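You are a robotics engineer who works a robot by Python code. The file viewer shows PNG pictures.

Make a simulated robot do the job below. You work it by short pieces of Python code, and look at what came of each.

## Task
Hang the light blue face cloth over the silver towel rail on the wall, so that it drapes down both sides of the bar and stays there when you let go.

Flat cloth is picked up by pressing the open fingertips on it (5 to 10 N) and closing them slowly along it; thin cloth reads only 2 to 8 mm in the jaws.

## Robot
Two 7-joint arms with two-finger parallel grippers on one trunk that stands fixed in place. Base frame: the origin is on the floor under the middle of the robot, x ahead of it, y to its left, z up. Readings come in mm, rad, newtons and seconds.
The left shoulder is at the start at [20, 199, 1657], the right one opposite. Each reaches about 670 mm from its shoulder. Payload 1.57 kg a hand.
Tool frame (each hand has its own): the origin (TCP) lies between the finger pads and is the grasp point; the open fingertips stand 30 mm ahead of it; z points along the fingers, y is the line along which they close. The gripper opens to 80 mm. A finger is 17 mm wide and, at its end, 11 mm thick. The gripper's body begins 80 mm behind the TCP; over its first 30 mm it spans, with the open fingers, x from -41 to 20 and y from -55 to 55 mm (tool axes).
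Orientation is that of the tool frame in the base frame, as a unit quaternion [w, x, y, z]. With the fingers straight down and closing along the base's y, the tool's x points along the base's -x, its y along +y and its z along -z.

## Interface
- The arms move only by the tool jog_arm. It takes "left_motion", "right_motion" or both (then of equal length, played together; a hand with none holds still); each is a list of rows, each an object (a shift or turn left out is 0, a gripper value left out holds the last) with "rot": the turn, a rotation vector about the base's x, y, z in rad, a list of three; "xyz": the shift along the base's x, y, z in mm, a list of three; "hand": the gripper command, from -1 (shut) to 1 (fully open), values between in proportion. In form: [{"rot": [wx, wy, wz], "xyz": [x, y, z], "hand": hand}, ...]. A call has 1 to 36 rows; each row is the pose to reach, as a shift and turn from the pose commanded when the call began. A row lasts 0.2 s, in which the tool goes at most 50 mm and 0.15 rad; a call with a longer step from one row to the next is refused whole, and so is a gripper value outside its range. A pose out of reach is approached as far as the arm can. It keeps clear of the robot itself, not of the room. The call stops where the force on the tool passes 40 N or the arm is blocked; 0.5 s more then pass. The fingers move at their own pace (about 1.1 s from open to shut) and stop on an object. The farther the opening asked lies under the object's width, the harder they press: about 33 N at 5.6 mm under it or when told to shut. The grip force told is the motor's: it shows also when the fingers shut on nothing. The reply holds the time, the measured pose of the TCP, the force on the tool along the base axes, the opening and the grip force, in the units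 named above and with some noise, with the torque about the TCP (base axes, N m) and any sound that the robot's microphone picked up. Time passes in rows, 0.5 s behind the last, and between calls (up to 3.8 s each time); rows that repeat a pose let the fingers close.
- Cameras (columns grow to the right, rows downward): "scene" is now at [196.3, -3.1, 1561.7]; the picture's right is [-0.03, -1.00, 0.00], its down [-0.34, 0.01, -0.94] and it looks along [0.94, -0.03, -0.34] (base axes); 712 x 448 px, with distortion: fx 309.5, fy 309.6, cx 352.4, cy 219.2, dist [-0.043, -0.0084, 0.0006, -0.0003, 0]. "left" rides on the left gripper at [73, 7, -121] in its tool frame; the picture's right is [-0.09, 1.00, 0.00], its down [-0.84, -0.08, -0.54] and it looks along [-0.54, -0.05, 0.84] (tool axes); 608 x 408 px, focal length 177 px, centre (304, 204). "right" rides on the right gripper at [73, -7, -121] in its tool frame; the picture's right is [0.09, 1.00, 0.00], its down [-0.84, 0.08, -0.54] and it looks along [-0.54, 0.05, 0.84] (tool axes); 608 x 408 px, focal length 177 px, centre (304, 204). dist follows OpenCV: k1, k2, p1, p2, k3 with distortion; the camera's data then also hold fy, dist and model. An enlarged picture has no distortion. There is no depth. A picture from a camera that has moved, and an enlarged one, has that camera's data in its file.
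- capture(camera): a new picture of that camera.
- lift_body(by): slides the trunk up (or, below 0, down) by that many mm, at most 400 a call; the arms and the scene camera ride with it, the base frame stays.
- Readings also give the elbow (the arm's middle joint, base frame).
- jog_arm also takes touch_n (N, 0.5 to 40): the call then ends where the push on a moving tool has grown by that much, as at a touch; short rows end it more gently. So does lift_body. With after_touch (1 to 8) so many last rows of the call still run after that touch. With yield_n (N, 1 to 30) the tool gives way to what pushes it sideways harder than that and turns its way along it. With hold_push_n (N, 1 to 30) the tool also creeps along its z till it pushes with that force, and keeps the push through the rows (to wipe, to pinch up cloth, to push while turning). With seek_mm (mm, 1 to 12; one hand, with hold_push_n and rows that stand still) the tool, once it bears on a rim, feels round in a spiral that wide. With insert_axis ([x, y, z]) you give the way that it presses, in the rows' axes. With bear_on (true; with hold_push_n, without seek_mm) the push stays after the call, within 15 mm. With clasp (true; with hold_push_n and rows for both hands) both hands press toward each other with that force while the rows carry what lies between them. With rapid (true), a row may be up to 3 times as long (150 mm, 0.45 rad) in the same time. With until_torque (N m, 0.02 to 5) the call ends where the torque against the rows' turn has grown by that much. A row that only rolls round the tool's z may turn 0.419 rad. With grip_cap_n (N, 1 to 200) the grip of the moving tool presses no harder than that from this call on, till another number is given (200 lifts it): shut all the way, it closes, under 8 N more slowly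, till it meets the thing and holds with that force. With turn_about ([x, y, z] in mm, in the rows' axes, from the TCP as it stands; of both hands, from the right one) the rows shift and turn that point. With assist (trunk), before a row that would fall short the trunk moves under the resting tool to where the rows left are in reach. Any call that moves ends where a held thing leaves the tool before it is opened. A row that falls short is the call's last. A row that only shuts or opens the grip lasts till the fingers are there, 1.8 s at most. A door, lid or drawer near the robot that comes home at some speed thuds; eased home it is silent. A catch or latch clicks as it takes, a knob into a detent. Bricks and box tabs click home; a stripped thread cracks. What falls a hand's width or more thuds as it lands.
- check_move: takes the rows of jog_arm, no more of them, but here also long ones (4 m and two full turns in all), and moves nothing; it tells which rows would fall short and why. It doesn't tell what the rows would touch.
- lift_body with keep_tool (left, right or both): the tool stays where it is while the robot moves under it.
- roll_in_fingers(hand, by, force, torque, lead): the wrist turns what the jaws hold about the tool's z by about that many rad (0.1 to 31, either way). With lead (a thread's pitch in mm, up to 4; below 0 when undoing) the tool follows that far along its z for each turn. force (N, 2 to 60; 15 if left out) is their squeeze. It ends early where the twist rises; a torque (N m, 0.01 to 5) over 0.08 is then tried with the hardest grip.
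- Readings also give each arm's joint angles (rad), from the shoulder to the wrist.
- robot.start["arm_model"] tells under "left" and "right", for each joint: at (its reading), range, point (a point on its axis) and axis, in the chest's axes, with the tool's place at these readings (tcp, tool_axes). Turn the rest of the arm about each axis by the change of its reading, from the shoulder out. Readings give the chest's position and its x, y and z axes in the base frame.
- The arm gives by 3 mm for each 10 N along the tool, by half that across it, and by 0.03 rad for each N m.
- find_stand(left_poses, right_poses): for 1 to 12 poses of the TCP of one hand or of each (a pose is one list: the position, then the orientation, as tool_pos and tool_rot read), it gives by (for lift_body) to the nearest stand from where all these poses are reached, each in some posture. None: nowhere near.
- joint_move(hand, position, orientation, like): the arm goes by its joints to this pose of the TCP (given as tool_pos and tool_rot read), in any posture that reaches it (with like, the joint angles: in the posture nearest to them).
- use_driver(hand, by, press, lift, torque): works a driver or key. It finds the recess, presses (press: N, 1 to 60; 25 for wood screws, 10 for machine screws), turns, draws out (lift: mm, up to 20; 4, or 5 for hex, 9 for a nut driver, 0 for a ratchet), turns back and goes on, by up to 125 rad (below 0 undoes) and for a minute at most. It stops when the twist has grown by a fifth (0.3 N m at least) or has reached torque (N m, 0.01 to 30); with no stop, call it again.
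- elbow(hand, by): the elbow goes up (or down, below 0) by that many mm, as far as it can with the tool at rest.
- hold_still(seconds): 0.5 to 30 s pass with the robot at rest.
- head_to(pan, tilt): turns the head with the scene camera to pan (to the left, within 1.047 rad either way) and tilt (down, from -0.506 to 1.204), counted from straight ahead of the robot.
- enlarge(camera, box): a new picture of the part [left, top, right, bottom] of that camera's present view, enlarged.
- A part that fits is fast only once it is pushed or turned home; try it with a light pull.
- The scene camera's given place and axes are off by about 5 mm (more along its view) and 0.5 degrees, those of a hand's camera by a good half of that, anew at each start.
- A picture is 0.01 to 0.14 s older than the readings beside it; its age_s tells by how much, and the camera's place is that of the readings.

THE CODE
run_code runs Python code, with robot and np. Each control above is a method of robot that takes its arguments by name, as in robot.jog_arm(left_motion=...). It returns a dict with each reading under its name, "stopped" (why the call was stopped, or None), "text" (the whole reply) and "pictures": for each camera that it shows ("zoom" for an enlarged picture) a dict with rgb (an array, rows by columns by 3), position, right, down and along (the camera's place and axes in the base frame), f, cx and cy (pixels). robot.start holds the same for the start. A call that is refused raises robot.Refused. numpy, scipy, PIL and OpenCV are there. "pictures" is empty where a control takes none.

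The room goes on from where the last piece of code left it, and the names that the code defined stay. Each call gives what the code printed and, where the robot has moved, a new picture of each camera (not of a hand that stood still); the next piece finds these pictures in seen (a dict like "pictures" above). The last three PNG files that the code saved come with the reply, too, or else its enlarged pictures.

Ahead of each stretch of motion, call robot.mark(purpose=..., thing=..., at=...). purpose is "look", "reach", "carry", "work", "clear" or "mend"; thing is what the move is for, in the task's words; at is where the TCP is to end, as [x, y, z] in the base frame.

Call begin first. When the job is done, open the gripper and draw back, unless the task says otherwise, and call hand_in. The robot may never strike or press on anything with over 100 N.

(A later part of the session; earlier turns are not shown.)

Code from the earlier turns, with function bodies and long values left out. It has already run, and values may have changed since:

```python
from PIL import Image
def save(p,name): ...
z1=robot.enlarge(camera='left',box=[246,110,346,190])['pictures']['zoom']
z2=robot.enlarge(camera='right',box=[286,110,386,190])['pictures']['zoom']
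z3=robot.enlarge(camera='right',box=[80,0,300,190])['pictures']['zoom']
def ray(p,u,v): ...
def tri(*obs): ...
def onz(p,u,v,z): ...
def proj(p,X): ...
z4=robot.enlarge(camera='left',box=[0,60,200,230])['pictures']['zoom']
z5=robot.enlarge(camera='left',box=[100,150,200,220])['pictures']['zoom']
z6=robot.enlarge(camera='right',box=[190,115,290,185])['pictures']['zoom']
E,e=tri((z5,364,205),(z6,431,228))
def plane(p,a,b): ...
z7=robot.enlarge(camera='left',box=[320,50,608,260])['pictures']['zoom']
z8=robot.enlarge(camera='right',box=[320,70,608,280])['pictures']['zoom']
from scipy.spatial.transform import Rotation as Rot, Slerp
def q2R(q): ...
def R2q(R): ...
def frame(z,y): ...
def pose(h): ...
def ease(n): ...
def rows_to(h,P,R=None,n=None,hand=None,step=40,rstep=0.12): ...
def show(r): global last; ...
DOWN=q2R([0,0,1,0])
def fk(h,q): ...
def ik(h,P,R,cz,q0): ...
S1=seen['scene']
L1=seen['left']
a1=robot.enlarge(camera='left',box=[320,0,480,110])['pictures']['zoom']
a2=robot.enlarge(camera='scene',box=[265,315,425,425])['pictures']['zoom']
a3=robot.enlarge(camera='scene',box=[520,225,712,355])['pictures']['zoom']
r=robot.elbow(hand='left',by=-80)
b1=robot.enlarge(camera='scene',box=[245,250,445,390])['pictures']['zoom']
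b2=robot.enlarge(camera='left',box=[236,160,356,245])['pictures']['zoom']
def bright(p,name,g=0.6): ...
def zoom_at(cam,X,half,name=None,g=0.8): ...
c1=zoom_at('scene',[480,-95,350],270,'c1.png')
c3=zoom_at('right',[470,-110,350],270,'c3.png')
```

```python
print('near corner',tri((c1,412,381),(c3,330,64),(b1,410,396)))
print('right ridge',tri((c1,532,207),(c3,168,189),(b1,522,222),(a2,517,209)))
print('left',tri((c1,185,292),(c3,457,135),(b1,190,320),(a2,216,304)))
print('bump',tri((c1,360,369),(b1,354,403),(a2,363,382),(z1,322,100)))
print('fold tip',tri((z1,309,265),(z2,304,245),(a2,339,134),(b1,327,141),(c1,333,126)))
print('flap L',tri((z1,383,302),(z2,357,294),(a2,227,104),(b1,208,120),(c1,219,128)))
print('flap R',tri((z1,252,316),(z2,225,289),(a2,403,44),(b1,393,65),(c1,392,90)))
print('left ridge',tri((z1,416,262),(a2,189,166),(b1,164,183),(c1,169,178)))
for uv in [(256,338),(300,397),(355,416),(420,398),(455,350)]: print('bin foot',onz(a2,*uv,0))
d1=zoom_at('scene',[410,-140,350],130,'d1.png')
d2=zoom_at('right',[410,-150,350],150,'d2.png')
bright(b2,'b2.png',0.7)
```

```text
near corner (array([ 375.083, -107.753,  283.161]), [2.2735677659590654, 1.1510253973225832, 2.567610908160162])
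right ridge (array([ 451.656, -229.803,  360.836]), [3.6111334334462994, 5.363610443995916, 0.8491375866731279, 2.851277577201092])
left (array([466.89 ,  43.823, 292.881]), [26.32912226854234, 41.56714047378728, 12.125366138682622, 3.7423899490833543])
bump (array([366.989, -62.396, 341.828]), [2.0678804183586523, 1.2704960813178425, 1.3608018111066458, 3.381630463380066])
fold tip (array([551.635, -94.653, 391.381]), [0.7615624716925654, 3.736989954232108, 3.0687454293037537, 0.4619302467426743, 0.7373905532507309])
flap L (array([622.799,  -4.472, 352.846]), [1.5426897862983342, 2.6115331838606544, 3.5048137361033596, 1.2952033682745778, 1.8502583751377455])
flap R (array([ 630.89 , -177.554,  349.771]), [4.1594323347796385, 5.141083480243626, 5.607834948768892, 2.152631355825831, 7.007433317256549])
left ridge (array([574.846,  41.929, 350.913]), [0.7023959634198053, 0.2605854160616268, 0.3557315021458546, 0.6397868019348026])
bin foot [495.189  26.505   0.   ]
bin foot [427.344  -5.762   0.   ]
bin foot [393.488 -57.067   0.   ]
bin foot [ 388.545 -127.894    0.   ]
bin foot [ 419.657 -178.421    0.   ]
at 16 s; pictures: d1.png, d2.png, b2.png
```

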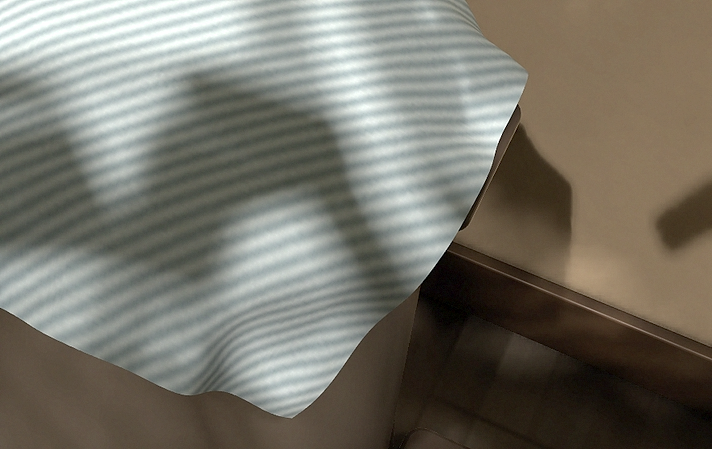

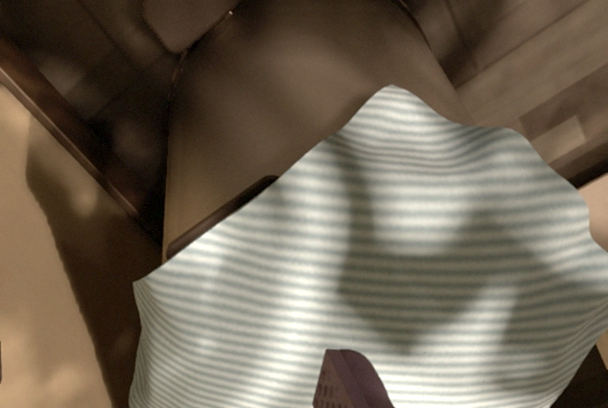

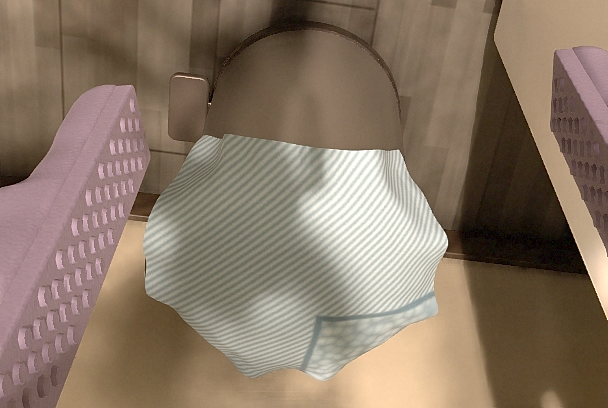

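```python
from scipy import ndimage as ndi
def gray(p): return np.log(np.asarray(p['rgb']).astype(float).mean(2)+3)
def projN(p,X):
    r=X-p['position'];w=r@p['along'];return p['cx']+p['f']*(r@p['right'])/w,p['cy']+p['f']*(r@p['down'])/w
T=np.array([551.6,-94.6,391.4])
views=[(a2,(339,134)),(b1,(327,141)),(c1,(333,126)),(z1,(309,265)),(b2,(315,316))]
offs=[np.array(uv)-proj(p,T) for p,uv in views];print(offs)
xs=np.arange(350,600,0.5);ys=np.arange(-230,40,0.5);zs=np.arange(330,405,1.0)
XX,YY=np.meshgrid(xs,ys,indexing='ij');sc=[]
G=[gray(p) for p,_ in views]
for z in zs:
    X=np.stack([XX,YY,np.full_like(XX,z)],-1);ims=[]
    for (p,_),o,g in zip(views,offs,G):
        u,v=projN(p,X);im=ndi.map_coordinates(g,[v+o[1],u+o[0]],order=1)
        im=im-ndi.gaussian_filter(im,6);im/=np.sqrt(ndi.gaussian_filter(im*im,8))+1e-3;ims.append(im)
    m=np.mean(ims,0);sc.append(ndi.gaussian_filter(m*m,8))
sc=np.array(sc);Z=zs[sc.argmax(0)];C=sc.max(0)
print('y:   ',[int(y) for y in ys[60:460:40]])
for i in range(40,440,20):
    print(xs[i],' '.join('%d(%.1f)'%(Z[i,j],C[i,j]) for j in range(60,460,40)))
j=int((-97+230)/0.5)
Image.fromarray((np.clip(sc[::-1,:,j],0,1)*255).astype(np.uint8)).resize((1000,300)).save('prof.png')
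```

```text
[array([1.298, 3.341]), array([0.283, 0.391]), array([ 0.995, -0.216]), array([ 0.56 , -0.155]), array([-4.25 , -3.815])]
y:    [-200, -180, -160, -140, -120, -100, -80, -60, -40, -20]
370.0 330(0.3) 330(0.2) 404(0.2) 370(0.2) 336(0.2) 330(0.3) 371(0.2) 341(0.6) 379(0.2) 330(0.3)
380.0 332(0.3) 352(0.2) 361(0.5) 334(0.4) 338(0.3) 373(0.2) 360(0.4) 354(0.6) 355(0.6) 389(0.2)
390.0 330(0.1) 404(0.3) 368(0.2) 366(0.4) 369(0.4) 369(0.5) 368(0.6) 362(0.7) 363(0.7) 362(0.5)
400.0 334(0.1) 372(0.2) 373(0.4) 373(0.5) 375(0.5) 377(0.6) 375(0.6) 371(0.7) 369(0.8) 361(0.6)
410.0 403(0.3) 374(0.3) 376(0.5) 378(0.5) 380(0.6) 381(0.6) 381(0.7) 378(0.7) 374(0.8) 365(0.7)
420.0 359(0.3) 373(0.3) 379(0.5) 382(0.5) 384(0.6) 385(0.6) 384(0.7) 383(0.7) 378(0.8) 368(0.8)
430.0 368(0.3) 373(0.4) 380(0.5) 384(0.5) 386(0.6) 387(0.7) 386(0.7) 385(0.7) 382(0.8) 375(0.8)
440.0 371(0.5) 375(0.5) 382(0.5) 386(0.6) 388(0.6) 389(0.7) 388(0.7) 387(0.8) 384(0.8) 380(0.8)
450.0 373(0.5) 378(0.5) 384(0.6) 387(0.6) 390(0.6) 391(0.7) 390(0.7) 389(0.8) 386(0.8) 383(0.8)
460.0 375(0.5) 381(0.5) 385(0.6) 389(0.6) 392(0.7) 393(0.7) 392(0.7) 390(0.8) 387(0.8) 384(0.8)
470.0 376(0.5) 382(0.6) 386(0.6) 391(0.6) 393(0.7) 394(0.7) 394(0.8) 392(0.8) 388(0.8) 384(0.8)
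480.0 377(0.4) 383(0.6) 388(0.6) 392(0.7) 394(0.7) 394(0.7) 394(0.8) 393(0.8) 390(0.8) 385(0.8)
490.0 330(0.6) 383(0.6) 388(0.6) 393(0.7) 394(0.7) 394(0.8) 394(0.8) 393(0.8) 390(0.8) 386(0.8)
500.0 335(0.5) 384(0.6) 389(0.6) 393(0.7) 394(0.7) 395(0.8) 394(0.8) 393(0.8) 391(0.8) 386(0.8)
510.0 340(0.6) 384(0.6) 389(0.6) 393(0.7) 394(0.7) 395(0.8) 394(0.8) 393(0.8) 391(0.8) 386(0.8)
520.0 344(0.7) 346(0.6) 388(0.6) 392(0.7) 394(0.8) 394(0.8) 394(0.8) 393(0.8) 391(0.8) 386(0.7)
530.0 347(0.7) 350(0.7) 388(0.6) 392(0.7) 393(0.8) 394(0.8) 394(0.8) 392(0.8) 390(0.7) 385(0.7)
540.0 350(0.7) 352(0.8) 387(0.6) 391(0.7) 393(0.8) 393(0.8) 393(0.8) 392(0.8) 389(0.7) 384(0.7)
550.0 351(0.7) 354(0.8) 357(0.7) 390(0.7) 392(0.8) 392(0.8) 392(0.8) 391(0.8) 353(0.7) 350(0.7)
560.0 351(0.7) 355(0.7) 358(0.7) 388(0.6) 391(0.7) 391(0.8) 391(0.8) 390(0.7) 355(0.7) 351(0.7)
at 16 s; pictures: prof.png
```

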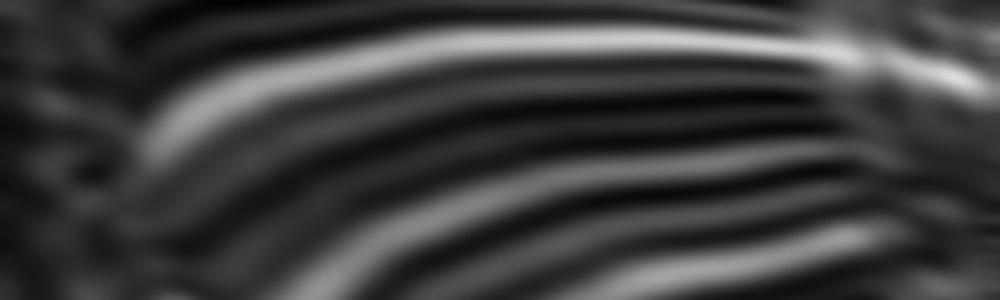

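```python
from scipy.interpolate import CubicSpline
def path_rows(h,pts,Rs=None,n=None,hand=None,step=38,rstep=0.11):
    p0,R0_=pose(h);P=np.array([p0]+[np.array(p,float) for p in pts])
    Rs=[R0_]+(list(Rs) if Rs is not None else [R0_]*len(pts))
    seg=np.array([max(np.linalg.norm(P[i+1]-P[i])/step,(Rs[i+1]*Rs[i].inv()).magnitude()/rstep,1e-3) for i in range(len(pts))])
    s=np.r_[0,np.cumsum(seg)];tot=s[-1];s/=tot
    if n is None: n=int(max(2,np.ceil(1.25*tot)))
    cs=CubicSpline(s,P,bc_type='natural');sl=Slerp(s,Rot.concatenate(Rs));out=[]
    for e in np.clip(ease(n),0,1):
        r={'xyz':(cs(e)-p0).tolist(),'rot':(sl(e)*R0_.inv()).as_rotvec().tolist()}
        if hand is not None: r['hand']=hand
        out.append(r)
    return out
RG=Rot.from_rotvec([0,-0.4,0])*DOWN;zg=RG.apply([0,0,1])
Pc=np.array([404,-102,373.])-30*zg;Ppre=Pc-18*zg
rr=path_rows('right',[Pc-60*zg+[0,-15,0],Ppre],[RG,RG])
print(robot.check_move(right_motion=rr)['text'],len(rr))
robot.mark(purpose='reach',thing='light blue face cloth',at=Pc.tolist())
show(robot.jog_arm(right_motion=rr))
e1=zoom_at('scene',[410,-100,370],130,'e1.png')
e2=zoom_at('right',[410,-100,370],150,'e2.png')
```

```text
every row is in reach 7
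t: 17.9
left_tool_pos: [198.6, 200.0, 500.7]
left_tool_rot: [0.0, 0.273, 0.962, -0.001]
left_wrist_force: [-1.2, -0.5, 0.8]
left_torque: [0.0, 0.01, -0.03]
left_width: 80.1
left_finger_force: 0.0
left_joint angles: [0.07, 0.846, -0.609, 2.332, 0.728, -1.758, 0.384]
left_elbow: [51.7, 368.3, 691.0]
right_tool_pos: [384.9, -99.3, 417.7]
right_tool_rot: [0.201, 0.002, 0.98, -0.001]
right_wrist_force: [0.0, 0.5, -0.1]
right_torque: [-0.03, -0.01, 0.01]
right_width: 80.1
right_finger_force: 0.1
right_joint angles: [0.475, 0.29, -0.951, 1.382, 0.241, -1.197, 0.876]
right_elbow: [140.9, -249.0, 655.2]
right joints allow a turn about the tool's z of: [2.618, -4.887]
trunk travel left (down, up): [-232.0, 1008.0]
chest position: [-0.3, -0.3, 856.9]
chest axes: [[1.0, 0.0, 0.0], [0.0, 1.0, -0.0001], [0.0, 0.0001, 1.0]]
head pan, tilt: [-0.3, 0.85]
at 18 s; pictures: scene, right, e1.png, e2.png
```

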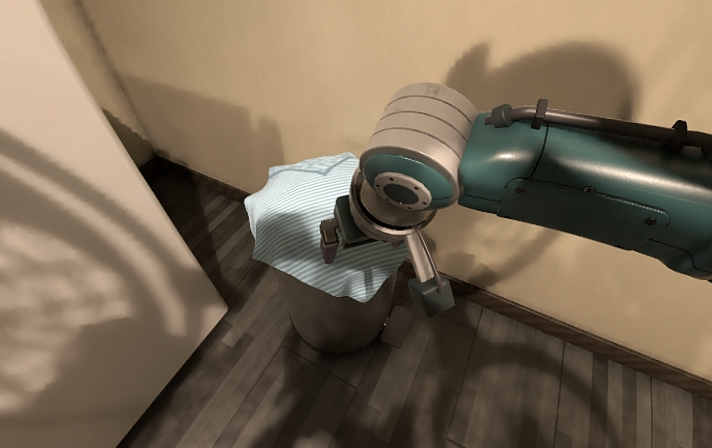

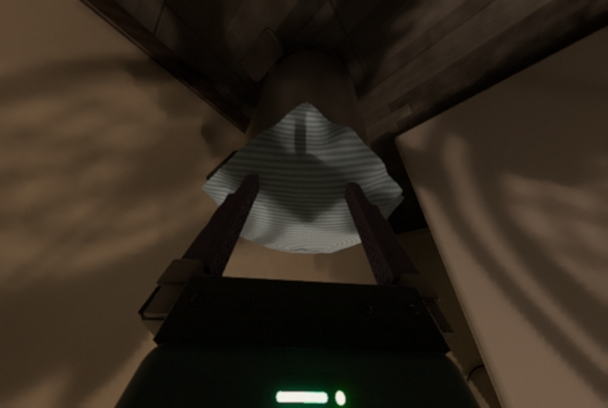

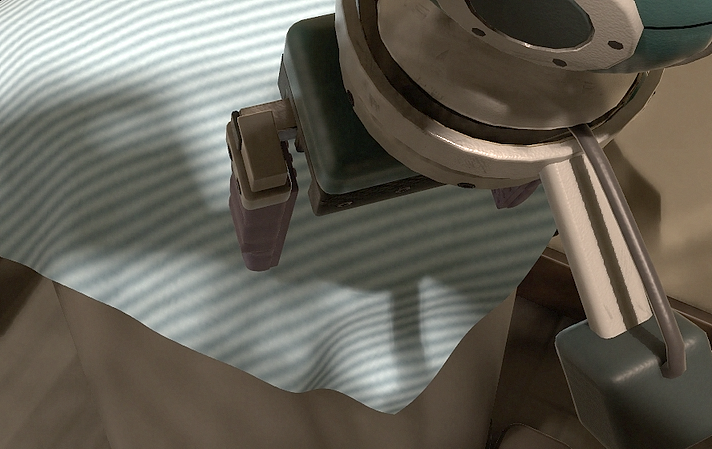

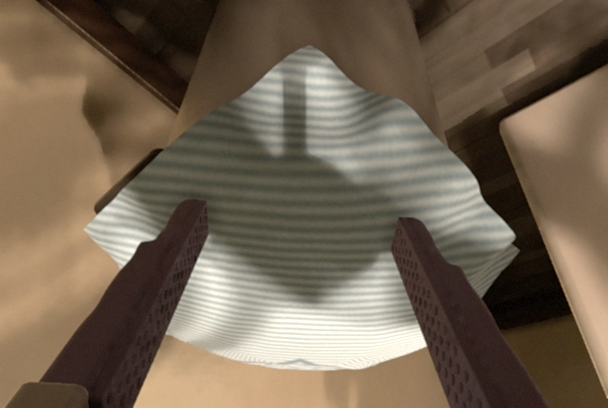

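```python
robot.mark(purpose='reach',thing='light blue face cloth',at=Pc.tolist())
rr=[{'xyz':(zg*d+[0,-1.5*min(1,d/10),0]).tolist()} for d in (5,10,13,16,18,20,22,24,26,28,30,32)]
r=robot.jog_arm(right_motion=rr,touch_n=4);last=r
print(r['stopped'],r['right_tool_pos'],r['right_wrist_force'],r['right_torque'])
if r['stopped']:
    rr=[{'hand':1.0}]*2+[{'hand':float(h)} for h in np.linspace(1,-1,15)[1:]]+[{'hand':-1.0}]*2
    show(robot.jog_arm(right_motion=rr,hold_push_n=7))
e1=zoom_at('scene',[420,-100,360],170,'e1.png')
e2=zoom_at('right',[410,-100,370],150,'e2.png')
```

```text
stopped in row 9 (right hand): the force on the tool changed by as much as was asked; the commanded pose now lies on the row's line, as far along as the tool got [392.4, -102.5, 397.4] [-0.2, 0.1, 1.4] [0.07, -0.01, 0.02]
t: 30.3
left_tool_pos: [198.2, 200.9, 500.7]
left_tool_rot: [0.0, 0.273, 0.962, -0.001]
left_wrist_force: [0.4, -0.2, -0.4]
left_mean force: [0.13, 0.06, -0.02]
left_torque: [-0.04, 0.01, 0.0]
left_width: 80.1
left_finger_force: 0.0
left_joint angles: [0.07, 0.848, -0.609, 2.332, 0.728, -1.758, 0.384]
left_elbow: [51.7, 368.3, 691.0]
right_tool_pos: [391.3, -104.0, 396.3]
right_tool_rot: [0.2, 0.001, 0.98, 0.002]
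right_wrist_force: [-2.1, 0.7, 5.4]
right_mean force: [-3.63, 0.67, 6.16]
right_torque: [0.02, -0.01, 0.03]
right_width: 8.8
right_finger_force: 23.5
right_joint angles: [0.483, 0.253, -0.941, 1.248, 0.243, -1.1, 0.841]
right_elbow: [142.2, -237.1, 654.1]
right joints allow a turn about the tool's z of: [2.618, -4.887]
trunk travel left (down, up): [-232.0, 1008.0]
chest position: [0.7, 0.0, 856.4]
chest axes: [[1.0, 0.0, -0.0008], [0.0, 1.0, -0.0001], [0.0008, 0.0001, 1.0]]
head pan, tilt: [-0.3, 0.85]
at 30 s; pictures: scene, right, e1.png, e2.png
```

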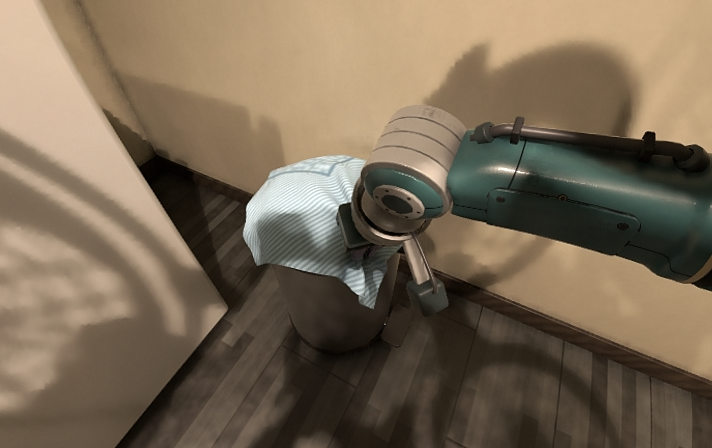

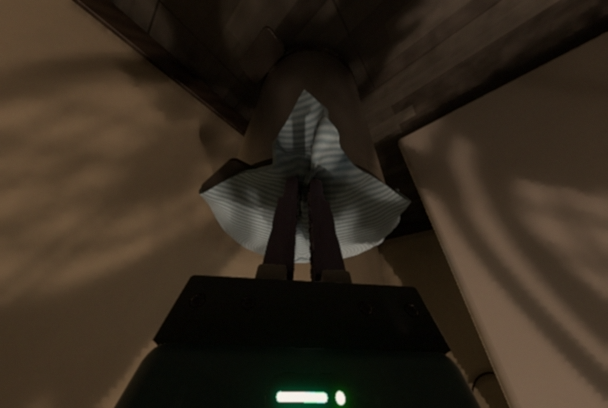

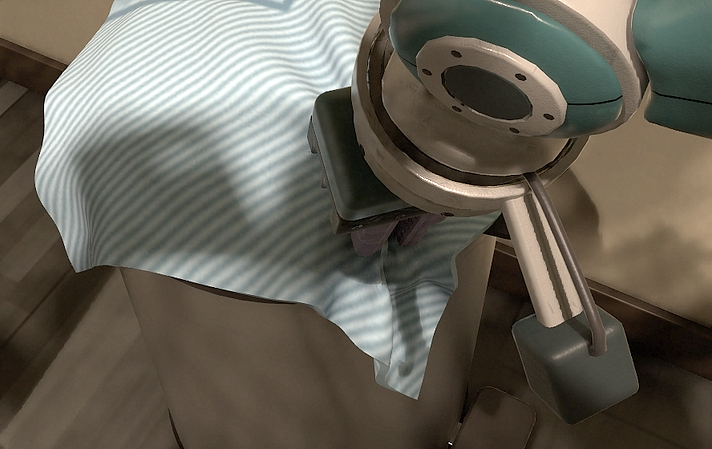

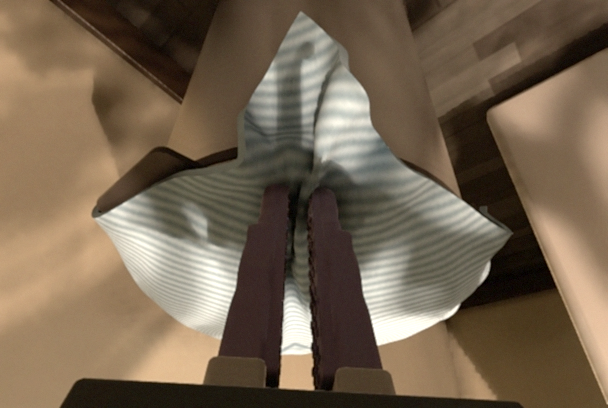

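```python
robot.mark(purpose='carry',thing='light blue face cloth',at=[410,-115,510])
p,_=pose('right')
rr=path_rows('right',[p+[-3,0,25],[410,-115,510]],n=8)
print(robot.check_move(right_motion=rr)['text'])
show(robot.jog_arm(right_motion=rr))
e1=zoom_at('scene',[450,-100,400],220,'e1.png')
e2=zoom_at('right',[420,-115,470],150,'e2.png')
```

```text
every row is in reach
t: 32.3
left_tool_pos: [198.5, 200.1, 501.5]
left_tool_rot: [0.0, 0.273, 0.962, -0.001]
left_wrist_force: [-0.3, 0.1, 0.2]
left_torque: [-0.01, 0.04, -0.02]
left_width: 80.1
left_finger_force: 0.0
left_joint angles: [0.07, 0.848, -0.609, 2.332, 0.728, -1.758, 0.384]
left_elbow: [51.7, 368.3, 691.0]
right_tool_pos: [411.7, -116.1, 512.6]
right_tool_rot: [0.198, 0.003, 0.98, 0.001]
right_wrist_force: [0.4, 0.5, -0.7]
right_torque: [-0.01, -0.01, 0.01]
right_width: 8.8
right_finger_force: 23.6
right_joint angles: [0.606, 0.353, -0.826, 1.625, 0.391, -1.51, 0.792]
right_elbow: [165.3, -264.4, 678.3]
right joints allow a turn about the tool's z of: [2.793, -4.712]
trunk travel left (down, up): [-232.0, 1008.0]
chest position: [-0.0, -0.5, 856.9]
chest axes: [[1.0, 0.0, 0.0001], [0.0, 1.0, 0.0], [-0.0001, 0.0, 1.0]]
head pan, tilt: [-0.3, 0.85]
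at 33 s; pictures: scene, right, e1.png, e2.png
```

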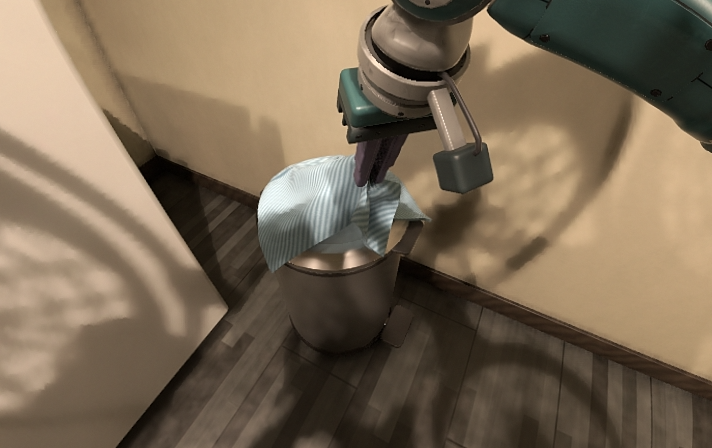

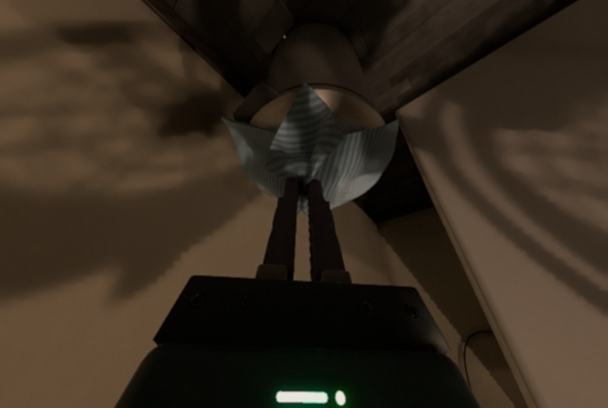

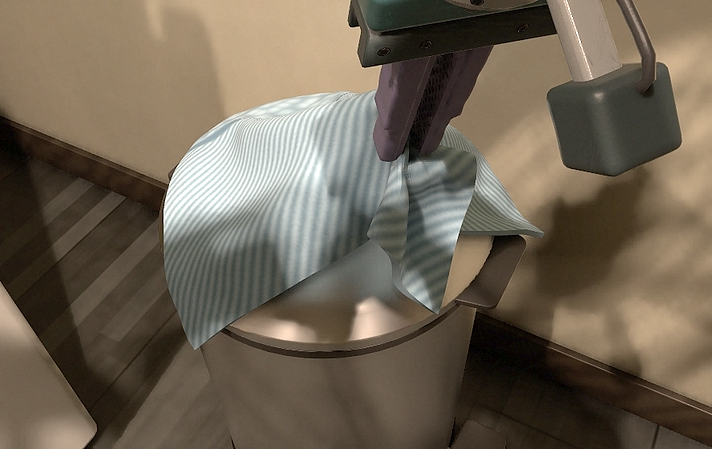

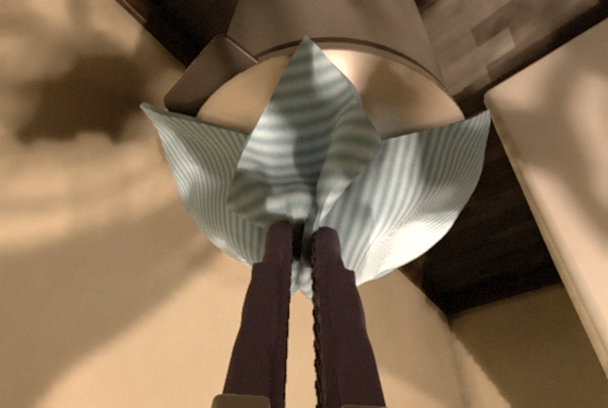

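```python
robot.mark(purpose='carry',thing='light blue face cloth',at=[411,-116,912])
show(robot.lift_body(by=400))
f1=zoom_at('scene',[425,-115,730],260,'f1.png')
f2=zoom_at('right',[425,-115,760],200,'f2.png')
f3=zoom_at('left',[425,-115,650],300,'f3.png')
```

```text
t: 38.1
left_tool_pos: [199.8, 201.9, 901.1]
left_tool_rot: [0.0, 0.273, 0.962, -0.001]
left_wrist_force: [-0.4, -0.2, 0.4]
left_torque: [-0.06, 0.02, 0.05]
left_width: 80.1
left_finger_force: 0.1
left_joint angles: [0.07, 0.848, -0.609, 2.332, 0.728, -1.756, 0.384]
left_elbow: [53.0, 368.3, 1089.4]
right_tool_pos: [411.7, -114.0, 911.1]
right_tool_rot: [0.198, 0.003, 0.98, 0.001]
right_wrist_force: [0.2, 0.6, -0.1]
right_torque: [0.01, 0.03, -0.01]
right_width: 8.7
right_finger_force: 23.1
right_joint angles: [0.618, 0.361, -0.846, 1.623, 0.403, -1.501, 0.808]
right_elbow: [167.4, -266.2, 1081.6]
trunk travel left (down, up): [-632.0, 608.0]
chest position: [0.2, -0.4, 1256.0]
chest axes: [[1.0, 0.0, 0.0], [0.0, 1.0, 0.0], [0.0, 0.0, 1.0]]
head pan, tilt: [-0.3, 0.85]
at 39 s; pictures: scene, right, left, f1.png, f2.png, f3.png
```

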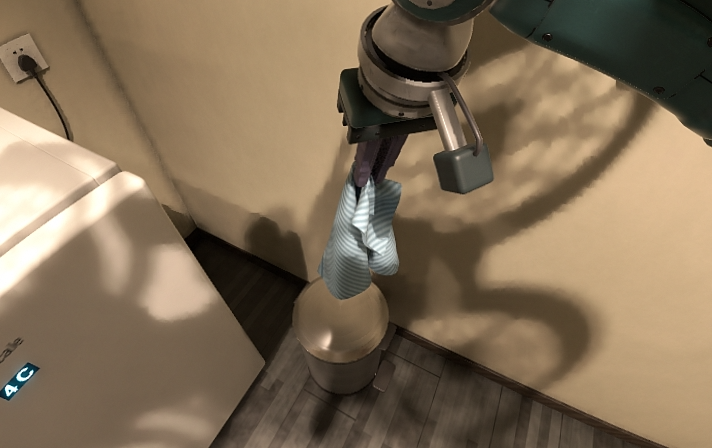

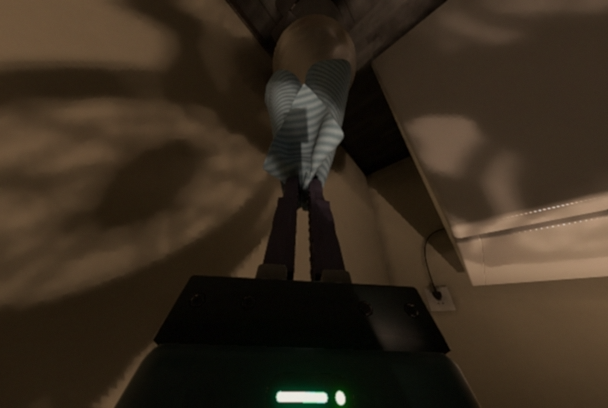

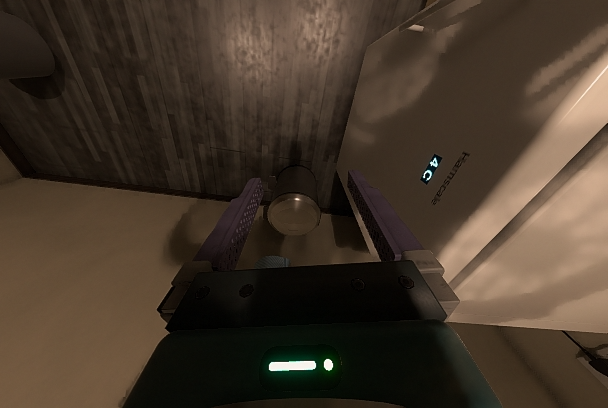

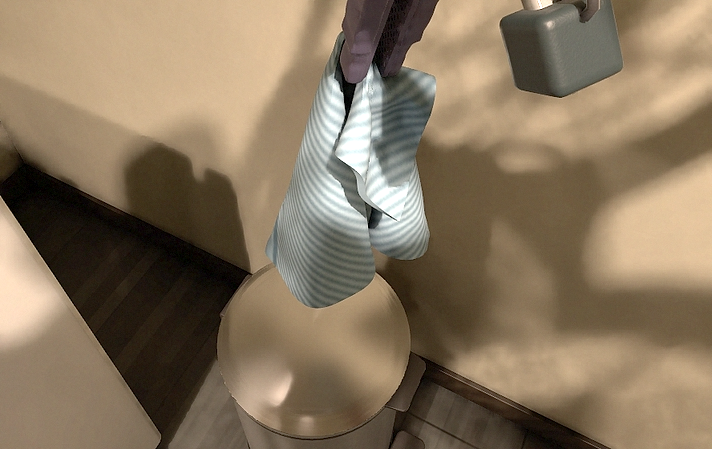

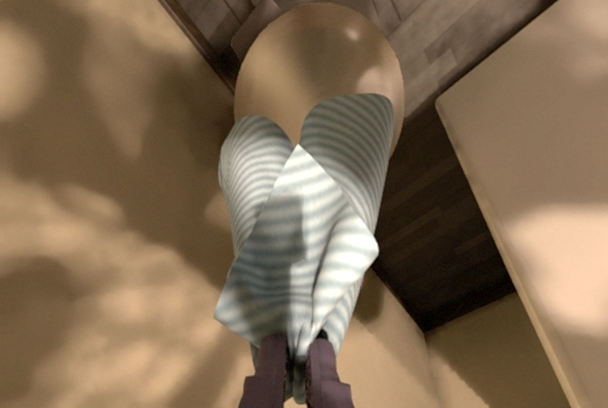

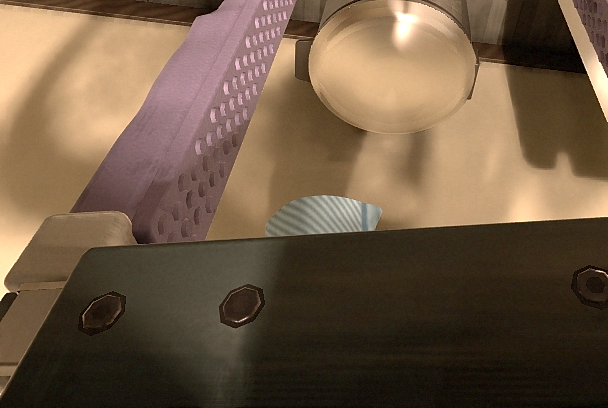

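```python
print(f1['position'],f2['position'],f3['position'])
for L in (200,250,300,350):
    X=[423,-114,883-L];print(L,proj(f1,X),proj(f2,X),proj(f3,X))
print('small corner',tri((f1,397,220),(f2,298,145)))
print('small R',tri((f1,436,76),(f2,215,317)))
print('small L',tri((f1,336,154),(f2,379,250)))
print('left far',tri((f1,266,252),(f3,382,208)))
print('left low',tri((f1,318,308),(f3,325,196),(f2,385,96)))
print('left low2',tri((f1,374,277),(f3,266,225),(f2,312,108)))
print('right low',tri((f1,418,260),(f2,245,117)))
bright(robot.enlarge(camera='scene',box=[270,190,450,310])['pictures']['zoom'],'g1.png',0.8)
bright(robot.enlarge(camera='left',box=[240,240,310,285])['pictures']['zoom'],'g2.png',0.8)
```

```text
[ 176.8  -23.8 1116.2] [ 296.9 -122.2  994.4] [ 139.4  244.5 1022.3]
200 [353.855 258.188] [308.226 149.625] [299.329 230.88 ]
250 [352.702 288.517] [309.178 123.143] [308.575 189.225]
300 [351.7   314.873] [309.97  101.101] [316.548 153.311]
350 [350.821 337.99 ] [310.639  82.47 ] [323.492 122.027]
small corner (array([ 372.463, -122.312,  803.504]), [0.2791356762007464, 0.27913567620083524])
small R (array([ 403.488, -150.584,  887.787]), [0.8626006874590644, 0.8626006874592429])
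small L (array([382.372, -86.841, 865.906]), [0.23275496464060672, 0.23275496464071935])
left far (array([462.915, -48.745, 662.269]), [0.20282535773296245, 0.20282535773276195])
left low (array([391.729, -66.472, 683.202]), [8.14932213470643, 10.50049373562911, 7.139035710080665])
left low2 (array([ 390.501, -117.18 ,  699.049]), [3.8799607484485414, 3.515686936910135, 2.7125334532838132])
right low (array([ 405.185, -161.93 ,  685.125]), [0.19519780961183955, 0.19519780961185138])
at 39 s; pictures: g1.png, g2.png
```

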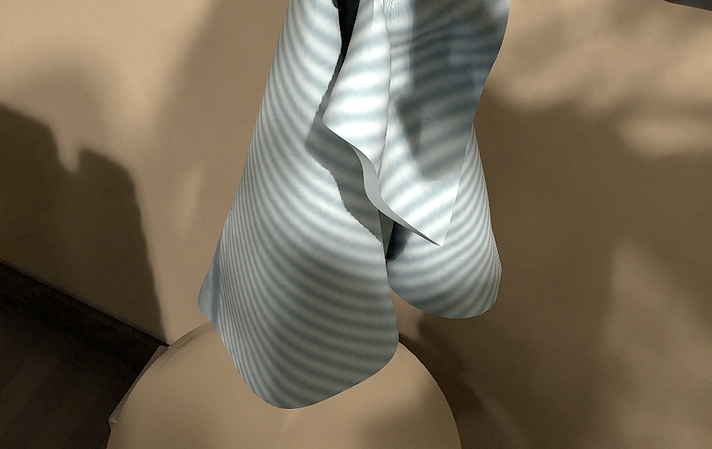

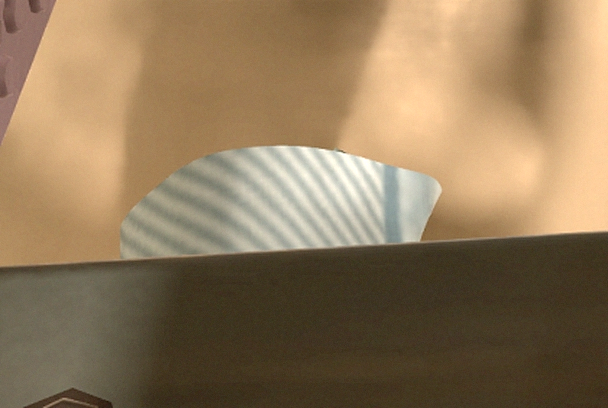

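```python
W=np.array([1,-1,0])/np.sqrt(2);U=np.array([1,1,0])/np.sqrt(2);UP=np.array([0,0,1.])
def st(X): X=np.array(X,float);return np.array([X@W,X@U,X[2]])
def xyz(s,t,z): return s*W+t*U+z*UP
print('far flange',st(onz(L1,3,280,1074)))
print('bar',[st(onz(*o,1073.3)) for o in [(L1,0,271),(z4,0,89),(z3,145,0),(a3,712,371),(a3,66,134)]])
print('flange',st([378,-469.4,1074.6]))
# flange rim and bar diameters
for p,a,b in [(a3,(65,62),(160,68)),(z5,(216,262),(346,287)),(z6,(246,243),(340,333))]:
    A,B=onz(p,*a,1073.5),onz(p,*b,1073.5);print('flange rim',st(A),st(B))
o,d1_=ray(a3,73,120);_,d2_=ray(a3,61,148);print('bar dia',np.linalg.norm(d1_-d2_)*np.linalg.norm(E-o))
def Rw(lean,yaw=-np.pi/4): return Rot.from_rotvec([0,0,yaw])*Rot.from_rotvec([0,-lean,0])*DOWN
q=np.array(last['right_joint angles'])
for cz in (1500,1560):
    qq=q
    for (s,z,lean) in [(480,1400,0.7),(585,1400,0.7),(585,1150,0.7),(520,1130,0.7),(470,1000,0.7)]:
        R=Rw(lean);P=xyz(s,-300,z)-30*R.apply([0,0,1]);qq,e,pts=ik('right',P,R,cz,qq);print(cz,s,z,qq,round(e,1),pts[3])
```

```text
far flange [ 582.654 -628.575 1074.   ]
bar [array([ 532.991, -603.427, 1073.3  ]), array([ 533.238, -358.834, 1073.3  ]), array([ 535.591, -358.971, 1073.3  ]), array([ 539.968, -325.357, 1073.3  ]), array([ 538.395,  -45.444, 1073.3  ])]
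flange [ 599.202  -64.63  1074.6  ]
flange rim [ 591.671  -39.689 1073.5  ] [ 613.099  -89.811 1073.5  ]
flange rim [ 609.503  -91.795 1073.5  ] [ 584.912  -40.827 1073.5  ]
flange rim [ 600.3    -87.114 1073.5  ] [ 600.991  -37.701 1073.5  ]
bar dia 16.94279962806499
1500 480 1400 [-0.661  0.81   1.815  2.192  1.14  -2.007  0.252] 0.0 [ -74.248 -389.497 1388.196]
1500 585 1400 [-0.701  1.073  1.568  1.745  1.013 -1.699  0.213] 0.0 [ -38.036 -421.475 1430.381]
1500 585 1150 [-0.482  0.582  0.964  1.549  0.721 -0.991  0.007] 0.0 [ -53.182 -348.339 1326.592]
1500 520 1130 [-0.636  0.346  1.012  1.78   0.713 -0.946 -0.008] 0.0 [ -97.356 -300.736 1316.798]
1500 470 1000 [-0.58   0.238  0.788  1.325  0.861 -0.435 -0.331] 0.0 [ -88.71  -273.323 1299.068]
1560 480 1400 [-0.374  0.596  1.623  2.258  0.893 -2.007  0.023] 0.0 [ -47.524 -354.697 1389.9  ]
1560 585 1400 [-0.311  0.866  1.322  1.805  0.766 -1.726  0.043] 0.0 [ -14.624 -397.498 1429.001]
1560 585 1150 [-0.224  0.441  1.03   1.312  0.618 -0.905 -0.317] 0.0 [ -11.977 -321.207 1355.42 ]
1560 520 1130 [-0.385  0.222  1.079  1.535  0.664 -0.871 -0.349] 0.0 [ -53.496 -274.05  1343.81 ]
1560 470 1000 [-0.189  0.21   1.192  0.794  1.181 -0.491 -1.279] 0.0 [ -12.765 -272.491 1333.363]
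at 39 s; pictures: none, as the robot has not moved
```

```python
def tcp(s,t,z,R): return xyz(s,t,z)-30*R.apply([0,0,1])
def tip():
    p,R=pose('right');return st(p+30*R.apply([0,0,1]))
RH=Rw(0.7);Pst=tcp(500,-290,1405,RH)
robot.mark(purpose='carry',thing='light blue face cloth',at=Pst.tolist())
r=robot.lift_body(by=300);last=r;print(r['stopped'],r['right_tool_pos'],r['right_width'])
rr=path_rows('right',[[335,-350,1355],Pst],[Rw(0.6,-0.4),RH],step=36)
c=robot.check_move(right_motion=rr)['text'];print(c,len(rr))
if 'every row' in c:
    r=robot.jog_arm(right_motion=rr);last=r;print(r['stopped'])
    show(robot.head_to(pan=-1.04,tilt=0.45));print(tip())
    h1=zoom_at('scene',xyz(500,-290,1250),330,'h1.png')
    h2=zoom_at('right',xyz(520,-290,1200),250,'h2.png')
```

```text
None [412.4, -114.8, 1211.0] 8.7
every row is in reach 20
None
t: 49.5
left_tool_pos: [198.9, 200.8, 1199.6]
left_tool_rot: [0.0, 0.273, 0.962, -0.001]
left_wrist_force: [-0.8, -0.3, -0.7]
left_torque: [-0.01, 0.02, 0.0]
left_width: 80.1
left_finger_force: 0.0
left_joint angles: [0.07, 0.846, -0.609, 2.332, 0.726, -1.756, 0.384]
left_elbow: [52.0, 369.8, 1389.0]
right_tool_pos: [132.5, -544.5, 1429.4]
right_tool_rot: [0.318, 0.356, 0.868, -0.132]
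right_wrist_force: [-0.4, -0.4, -1.4]
right_torque: [0.02, 0.01, 0.13]
right_width: 7.5
right_finger_force: 21.6
right_joint angles: [-0.693, 0.67, 1.606, 2.215, 1.04, -1.763, 0.244]
right_elbow: [-90.2, -364.6, 1425.5]
trunk travel left (down, up): [-932.0, 308.0]
chest position: [-1.2, -0.4, 1557.2]
chest axes: [[1.0, 0.0, 0.0], [0.0, 1.0, 0.0], [0.0, 0.0, 1.0]]
head pan, tilt: [-1.038, 0.452]
[ 498.117 -291.275 1406.522]
at 50 s; pictures: scene, right, left, h1.png, h2.png
```

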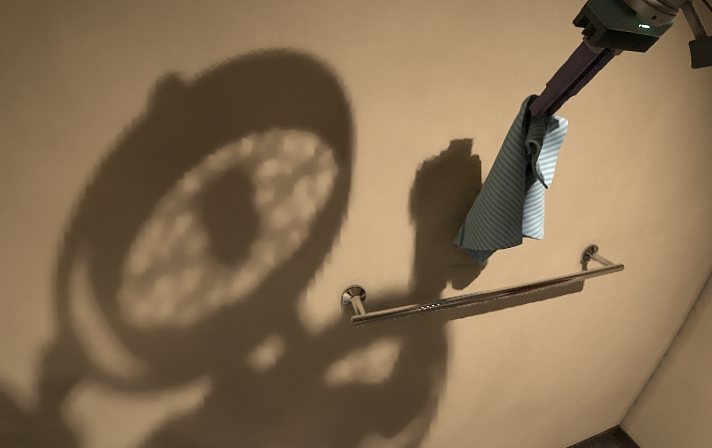

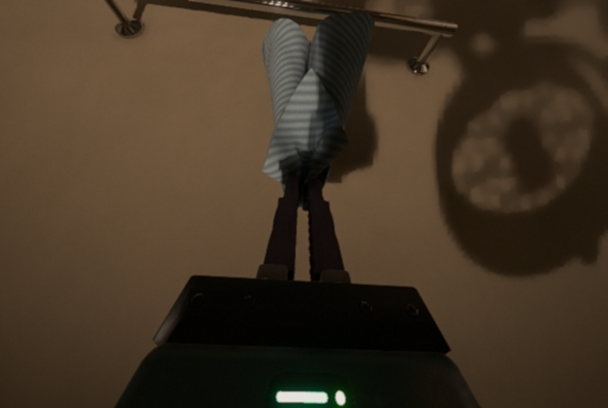

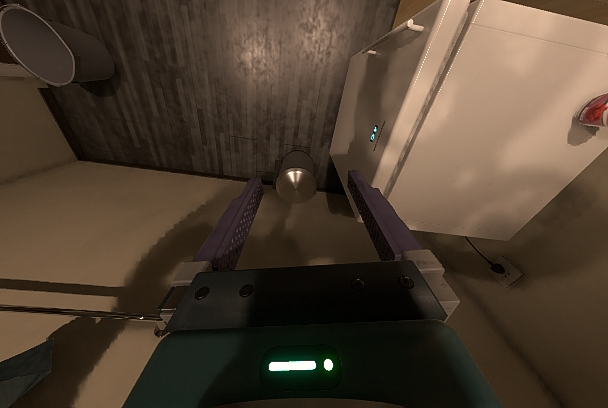

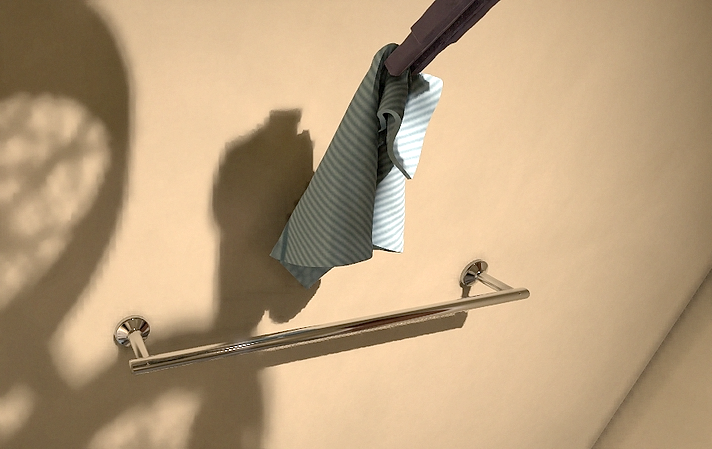

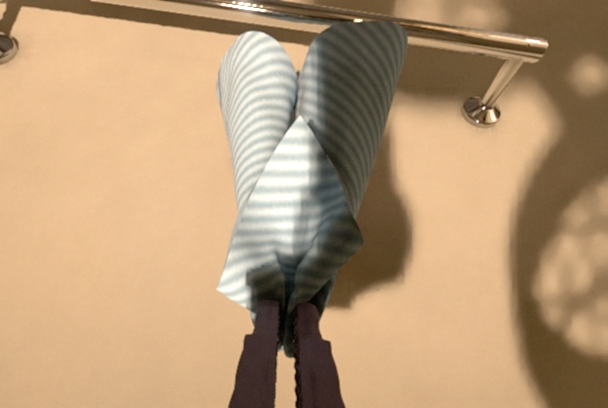

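```python
i1=zoom_at('scene',xyz(510,-290,1190),150,'i1.png',0.7)
i2=robot.enlarge(camera='left',box=[0,290,170,404])['pictures']['zoom'];bright(i2,'i2.png',0.7)
i3=zoom_at('scene',xyz(500,-290,1380),120,'i3.png',0.7)
print(st(i1['position']),st(i2['position']),st(h2['position']))
X,e=tri((z5,364,205),(z6,431,228),(a3,66,134),(h1,131,367),(h2,546,50));print('end',st(X),e)
X,e=tri((z5,281,274),(z6,292,288),(a3,112,65),(h1,132,332),(h2,481,112));print('flange',st(X),e)
X,e=tri((h1,474,273),(seen['right'],130,29));print('far flange',st(X),e)
print('far end',st(onz(h1,529,293,1073)))
```

```text
[ 162.635   46.81  1452.2  ] [ -74.388  272.095 1323.4  ] [ 345.846 -299.743 1475.2  ]
end [ 533.011  -45.606 1079.194] [3.4721938441566396, 3.2933468411684617, 2.1565512702606524, 4.116260433496193, 1.6276932965438131]
flange [ 598.814  -65.265 1075.197] [2.8026262811947125, 2.196566274456011, 2.020615604216741, 2.866109833825938, 1.2464081302458165]
far flange [ 604.794 -646.19  1069.657] [0.08763358609253005, 0.0876335860925665]
far end [ 536.258 -667.871 1073.   ]
at 50 s; pictures: i1.png, i2.png, i3.png
```

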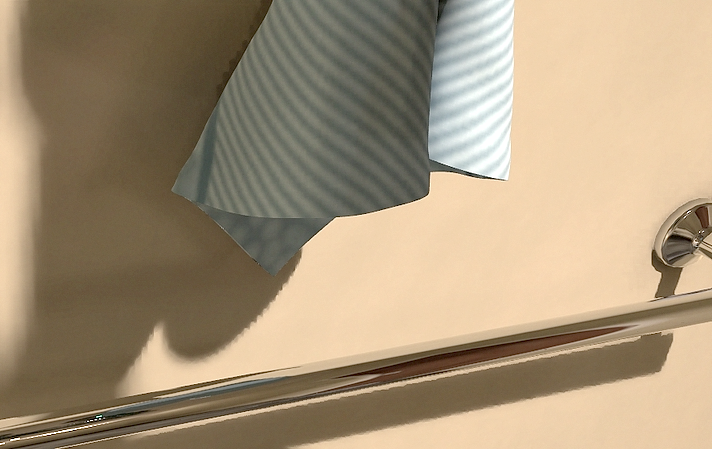

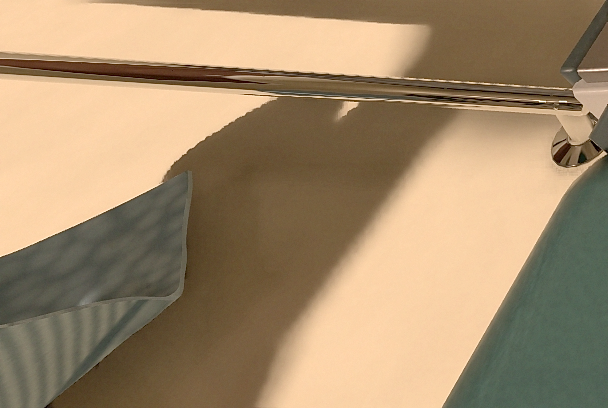

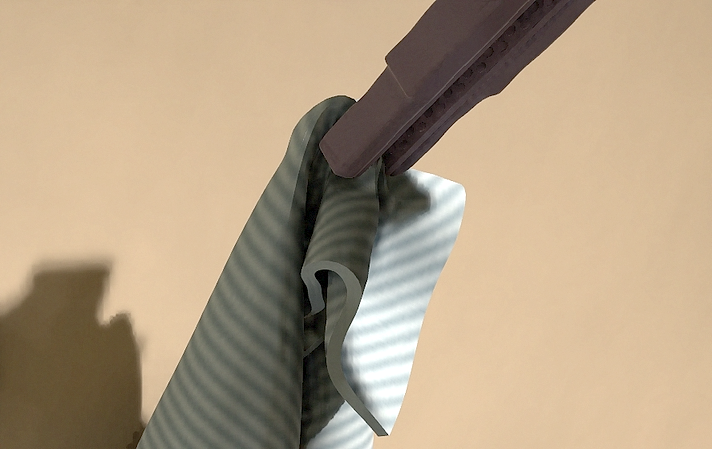

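```python
for nm,obs in [('low corner',[(i1,273,275),(i2,190,171)]),('left far',[(i1,172,190),(i2,182,294)]),
               ('right lobe',[(i1,509,180),(h2,245,32)]),('left lobe front',[(i1,428,196),(h2,325,30)]),('left lobe left',[(i1,330,217),(h2,400,24)]),
               ('small corner',[(h1,409,179),(h2,302,115)]),('small R',[(h1,443,80),(h2,218,290)])]:
    X,e=tri(*obs);print(nm,st(X),np.round(e,1))
```

```text
low corner [ 567.661 -308.129 1120.855] [0.9 0.9]
left far [ 555.338 -231.613 1189.544] [1.1 1.1]
right lobe [ 477.294 -333.423 1223.751] [0.2 0.2]
left lobe front [ 466.943 -282.447 1230.022] [0.3 0.3]
left lobe left [ 461.706 -236.226 1228.942] [1.7 1.7]
small corner [ 460.724 -293.262 1314.939] [0.6 0.6]
small R [ 492.641 -331.388 1399.369] [3.3 3.3]
at 50 s; pictures: none, as the robot has not moved
```

```python
P1=tcp(584,-300,1295,RH)
rr=path_rows('right',[tcp(566,-296,1375,RH),P1],[RH,RH],step=16)
c=robot.check_move(right_motion=rr)['text'];print(c,len(rr))
p0,_=pose('right');print('max s',max(st(p0+np.array(r['xyz'])+30*RH.apply([0,0,1]))[0] for r in rr))
robot.mark(purpose='carry',thing='light blue face cloth, in behind the towel rail',at=P1.tolist())
if 'every row' in c:
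    show(robot.jog_arm(right_motion=rr));print(tip())
    j1=zoom_at('scene',xyz(560,-300,1140),260,'j1.png',0.7)
    j2=zoom_at('right',xyz(560,-300,1150),170,'j2.png',0.7)
    j3=robot.enlarge(camera='left',box=[0,260,170,374])['pictures']['zoom'];bright(j3,'j3.png',0.7)
```

```text
every row is in reach 13
max s 583.9999999999999
t: 53.1
left_tool_pos: [198.7, 200.9, 1199.6]
left_tool_rot: [0.0, 0.273, 0.962, -0.001]
left_wrist_force: [-0.1, -0.4, -0.7]
left_torque: [-0.02, -0.02, 0.0]
left_width: 80.1
left_finger_force: 0.1
left_joint angles: [0.07, 0.846, -0.609, 2.332, 0.726, -1.756, 0.384]
left_elbow: [52.0, 369.8, 1389.0]
right_tool_pos: [188.7, -610.0, 1315.9]
right_tool_rot: [0.316, 0.359, 0.868, -0.132]
right_wrist_force: [-1.7, 2.7, 0.0]
right_torque: [0.0, 0.04, 0.1]
right_width: 7.5
right_finger_force: 21.0
right_joint angles: [-0.585, 0.698, 1.134, 1.759, 0.805, -1.253, 0.134]
right_elbow: [-65.1, -374.1, 1410.9]
right joints allow a turn about the tool's z of: [4.712, -3.491]
trunk travel left (down, up): [-932.0, 308.0]
chest position: [-1.3, -0.3, 1557.2]
chest axes: [[1.0, 0.0, -0.0003], [0.0, 1.0, 0.0002], [0.0003, -0.0002, 1.0]]
head pan, tilt: [-1.038, 0.452]
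[ 584.075 -297.952 1292.94 ]
at 54 s; pictures: scene, right, j1.png, j2.png, j3.png
```

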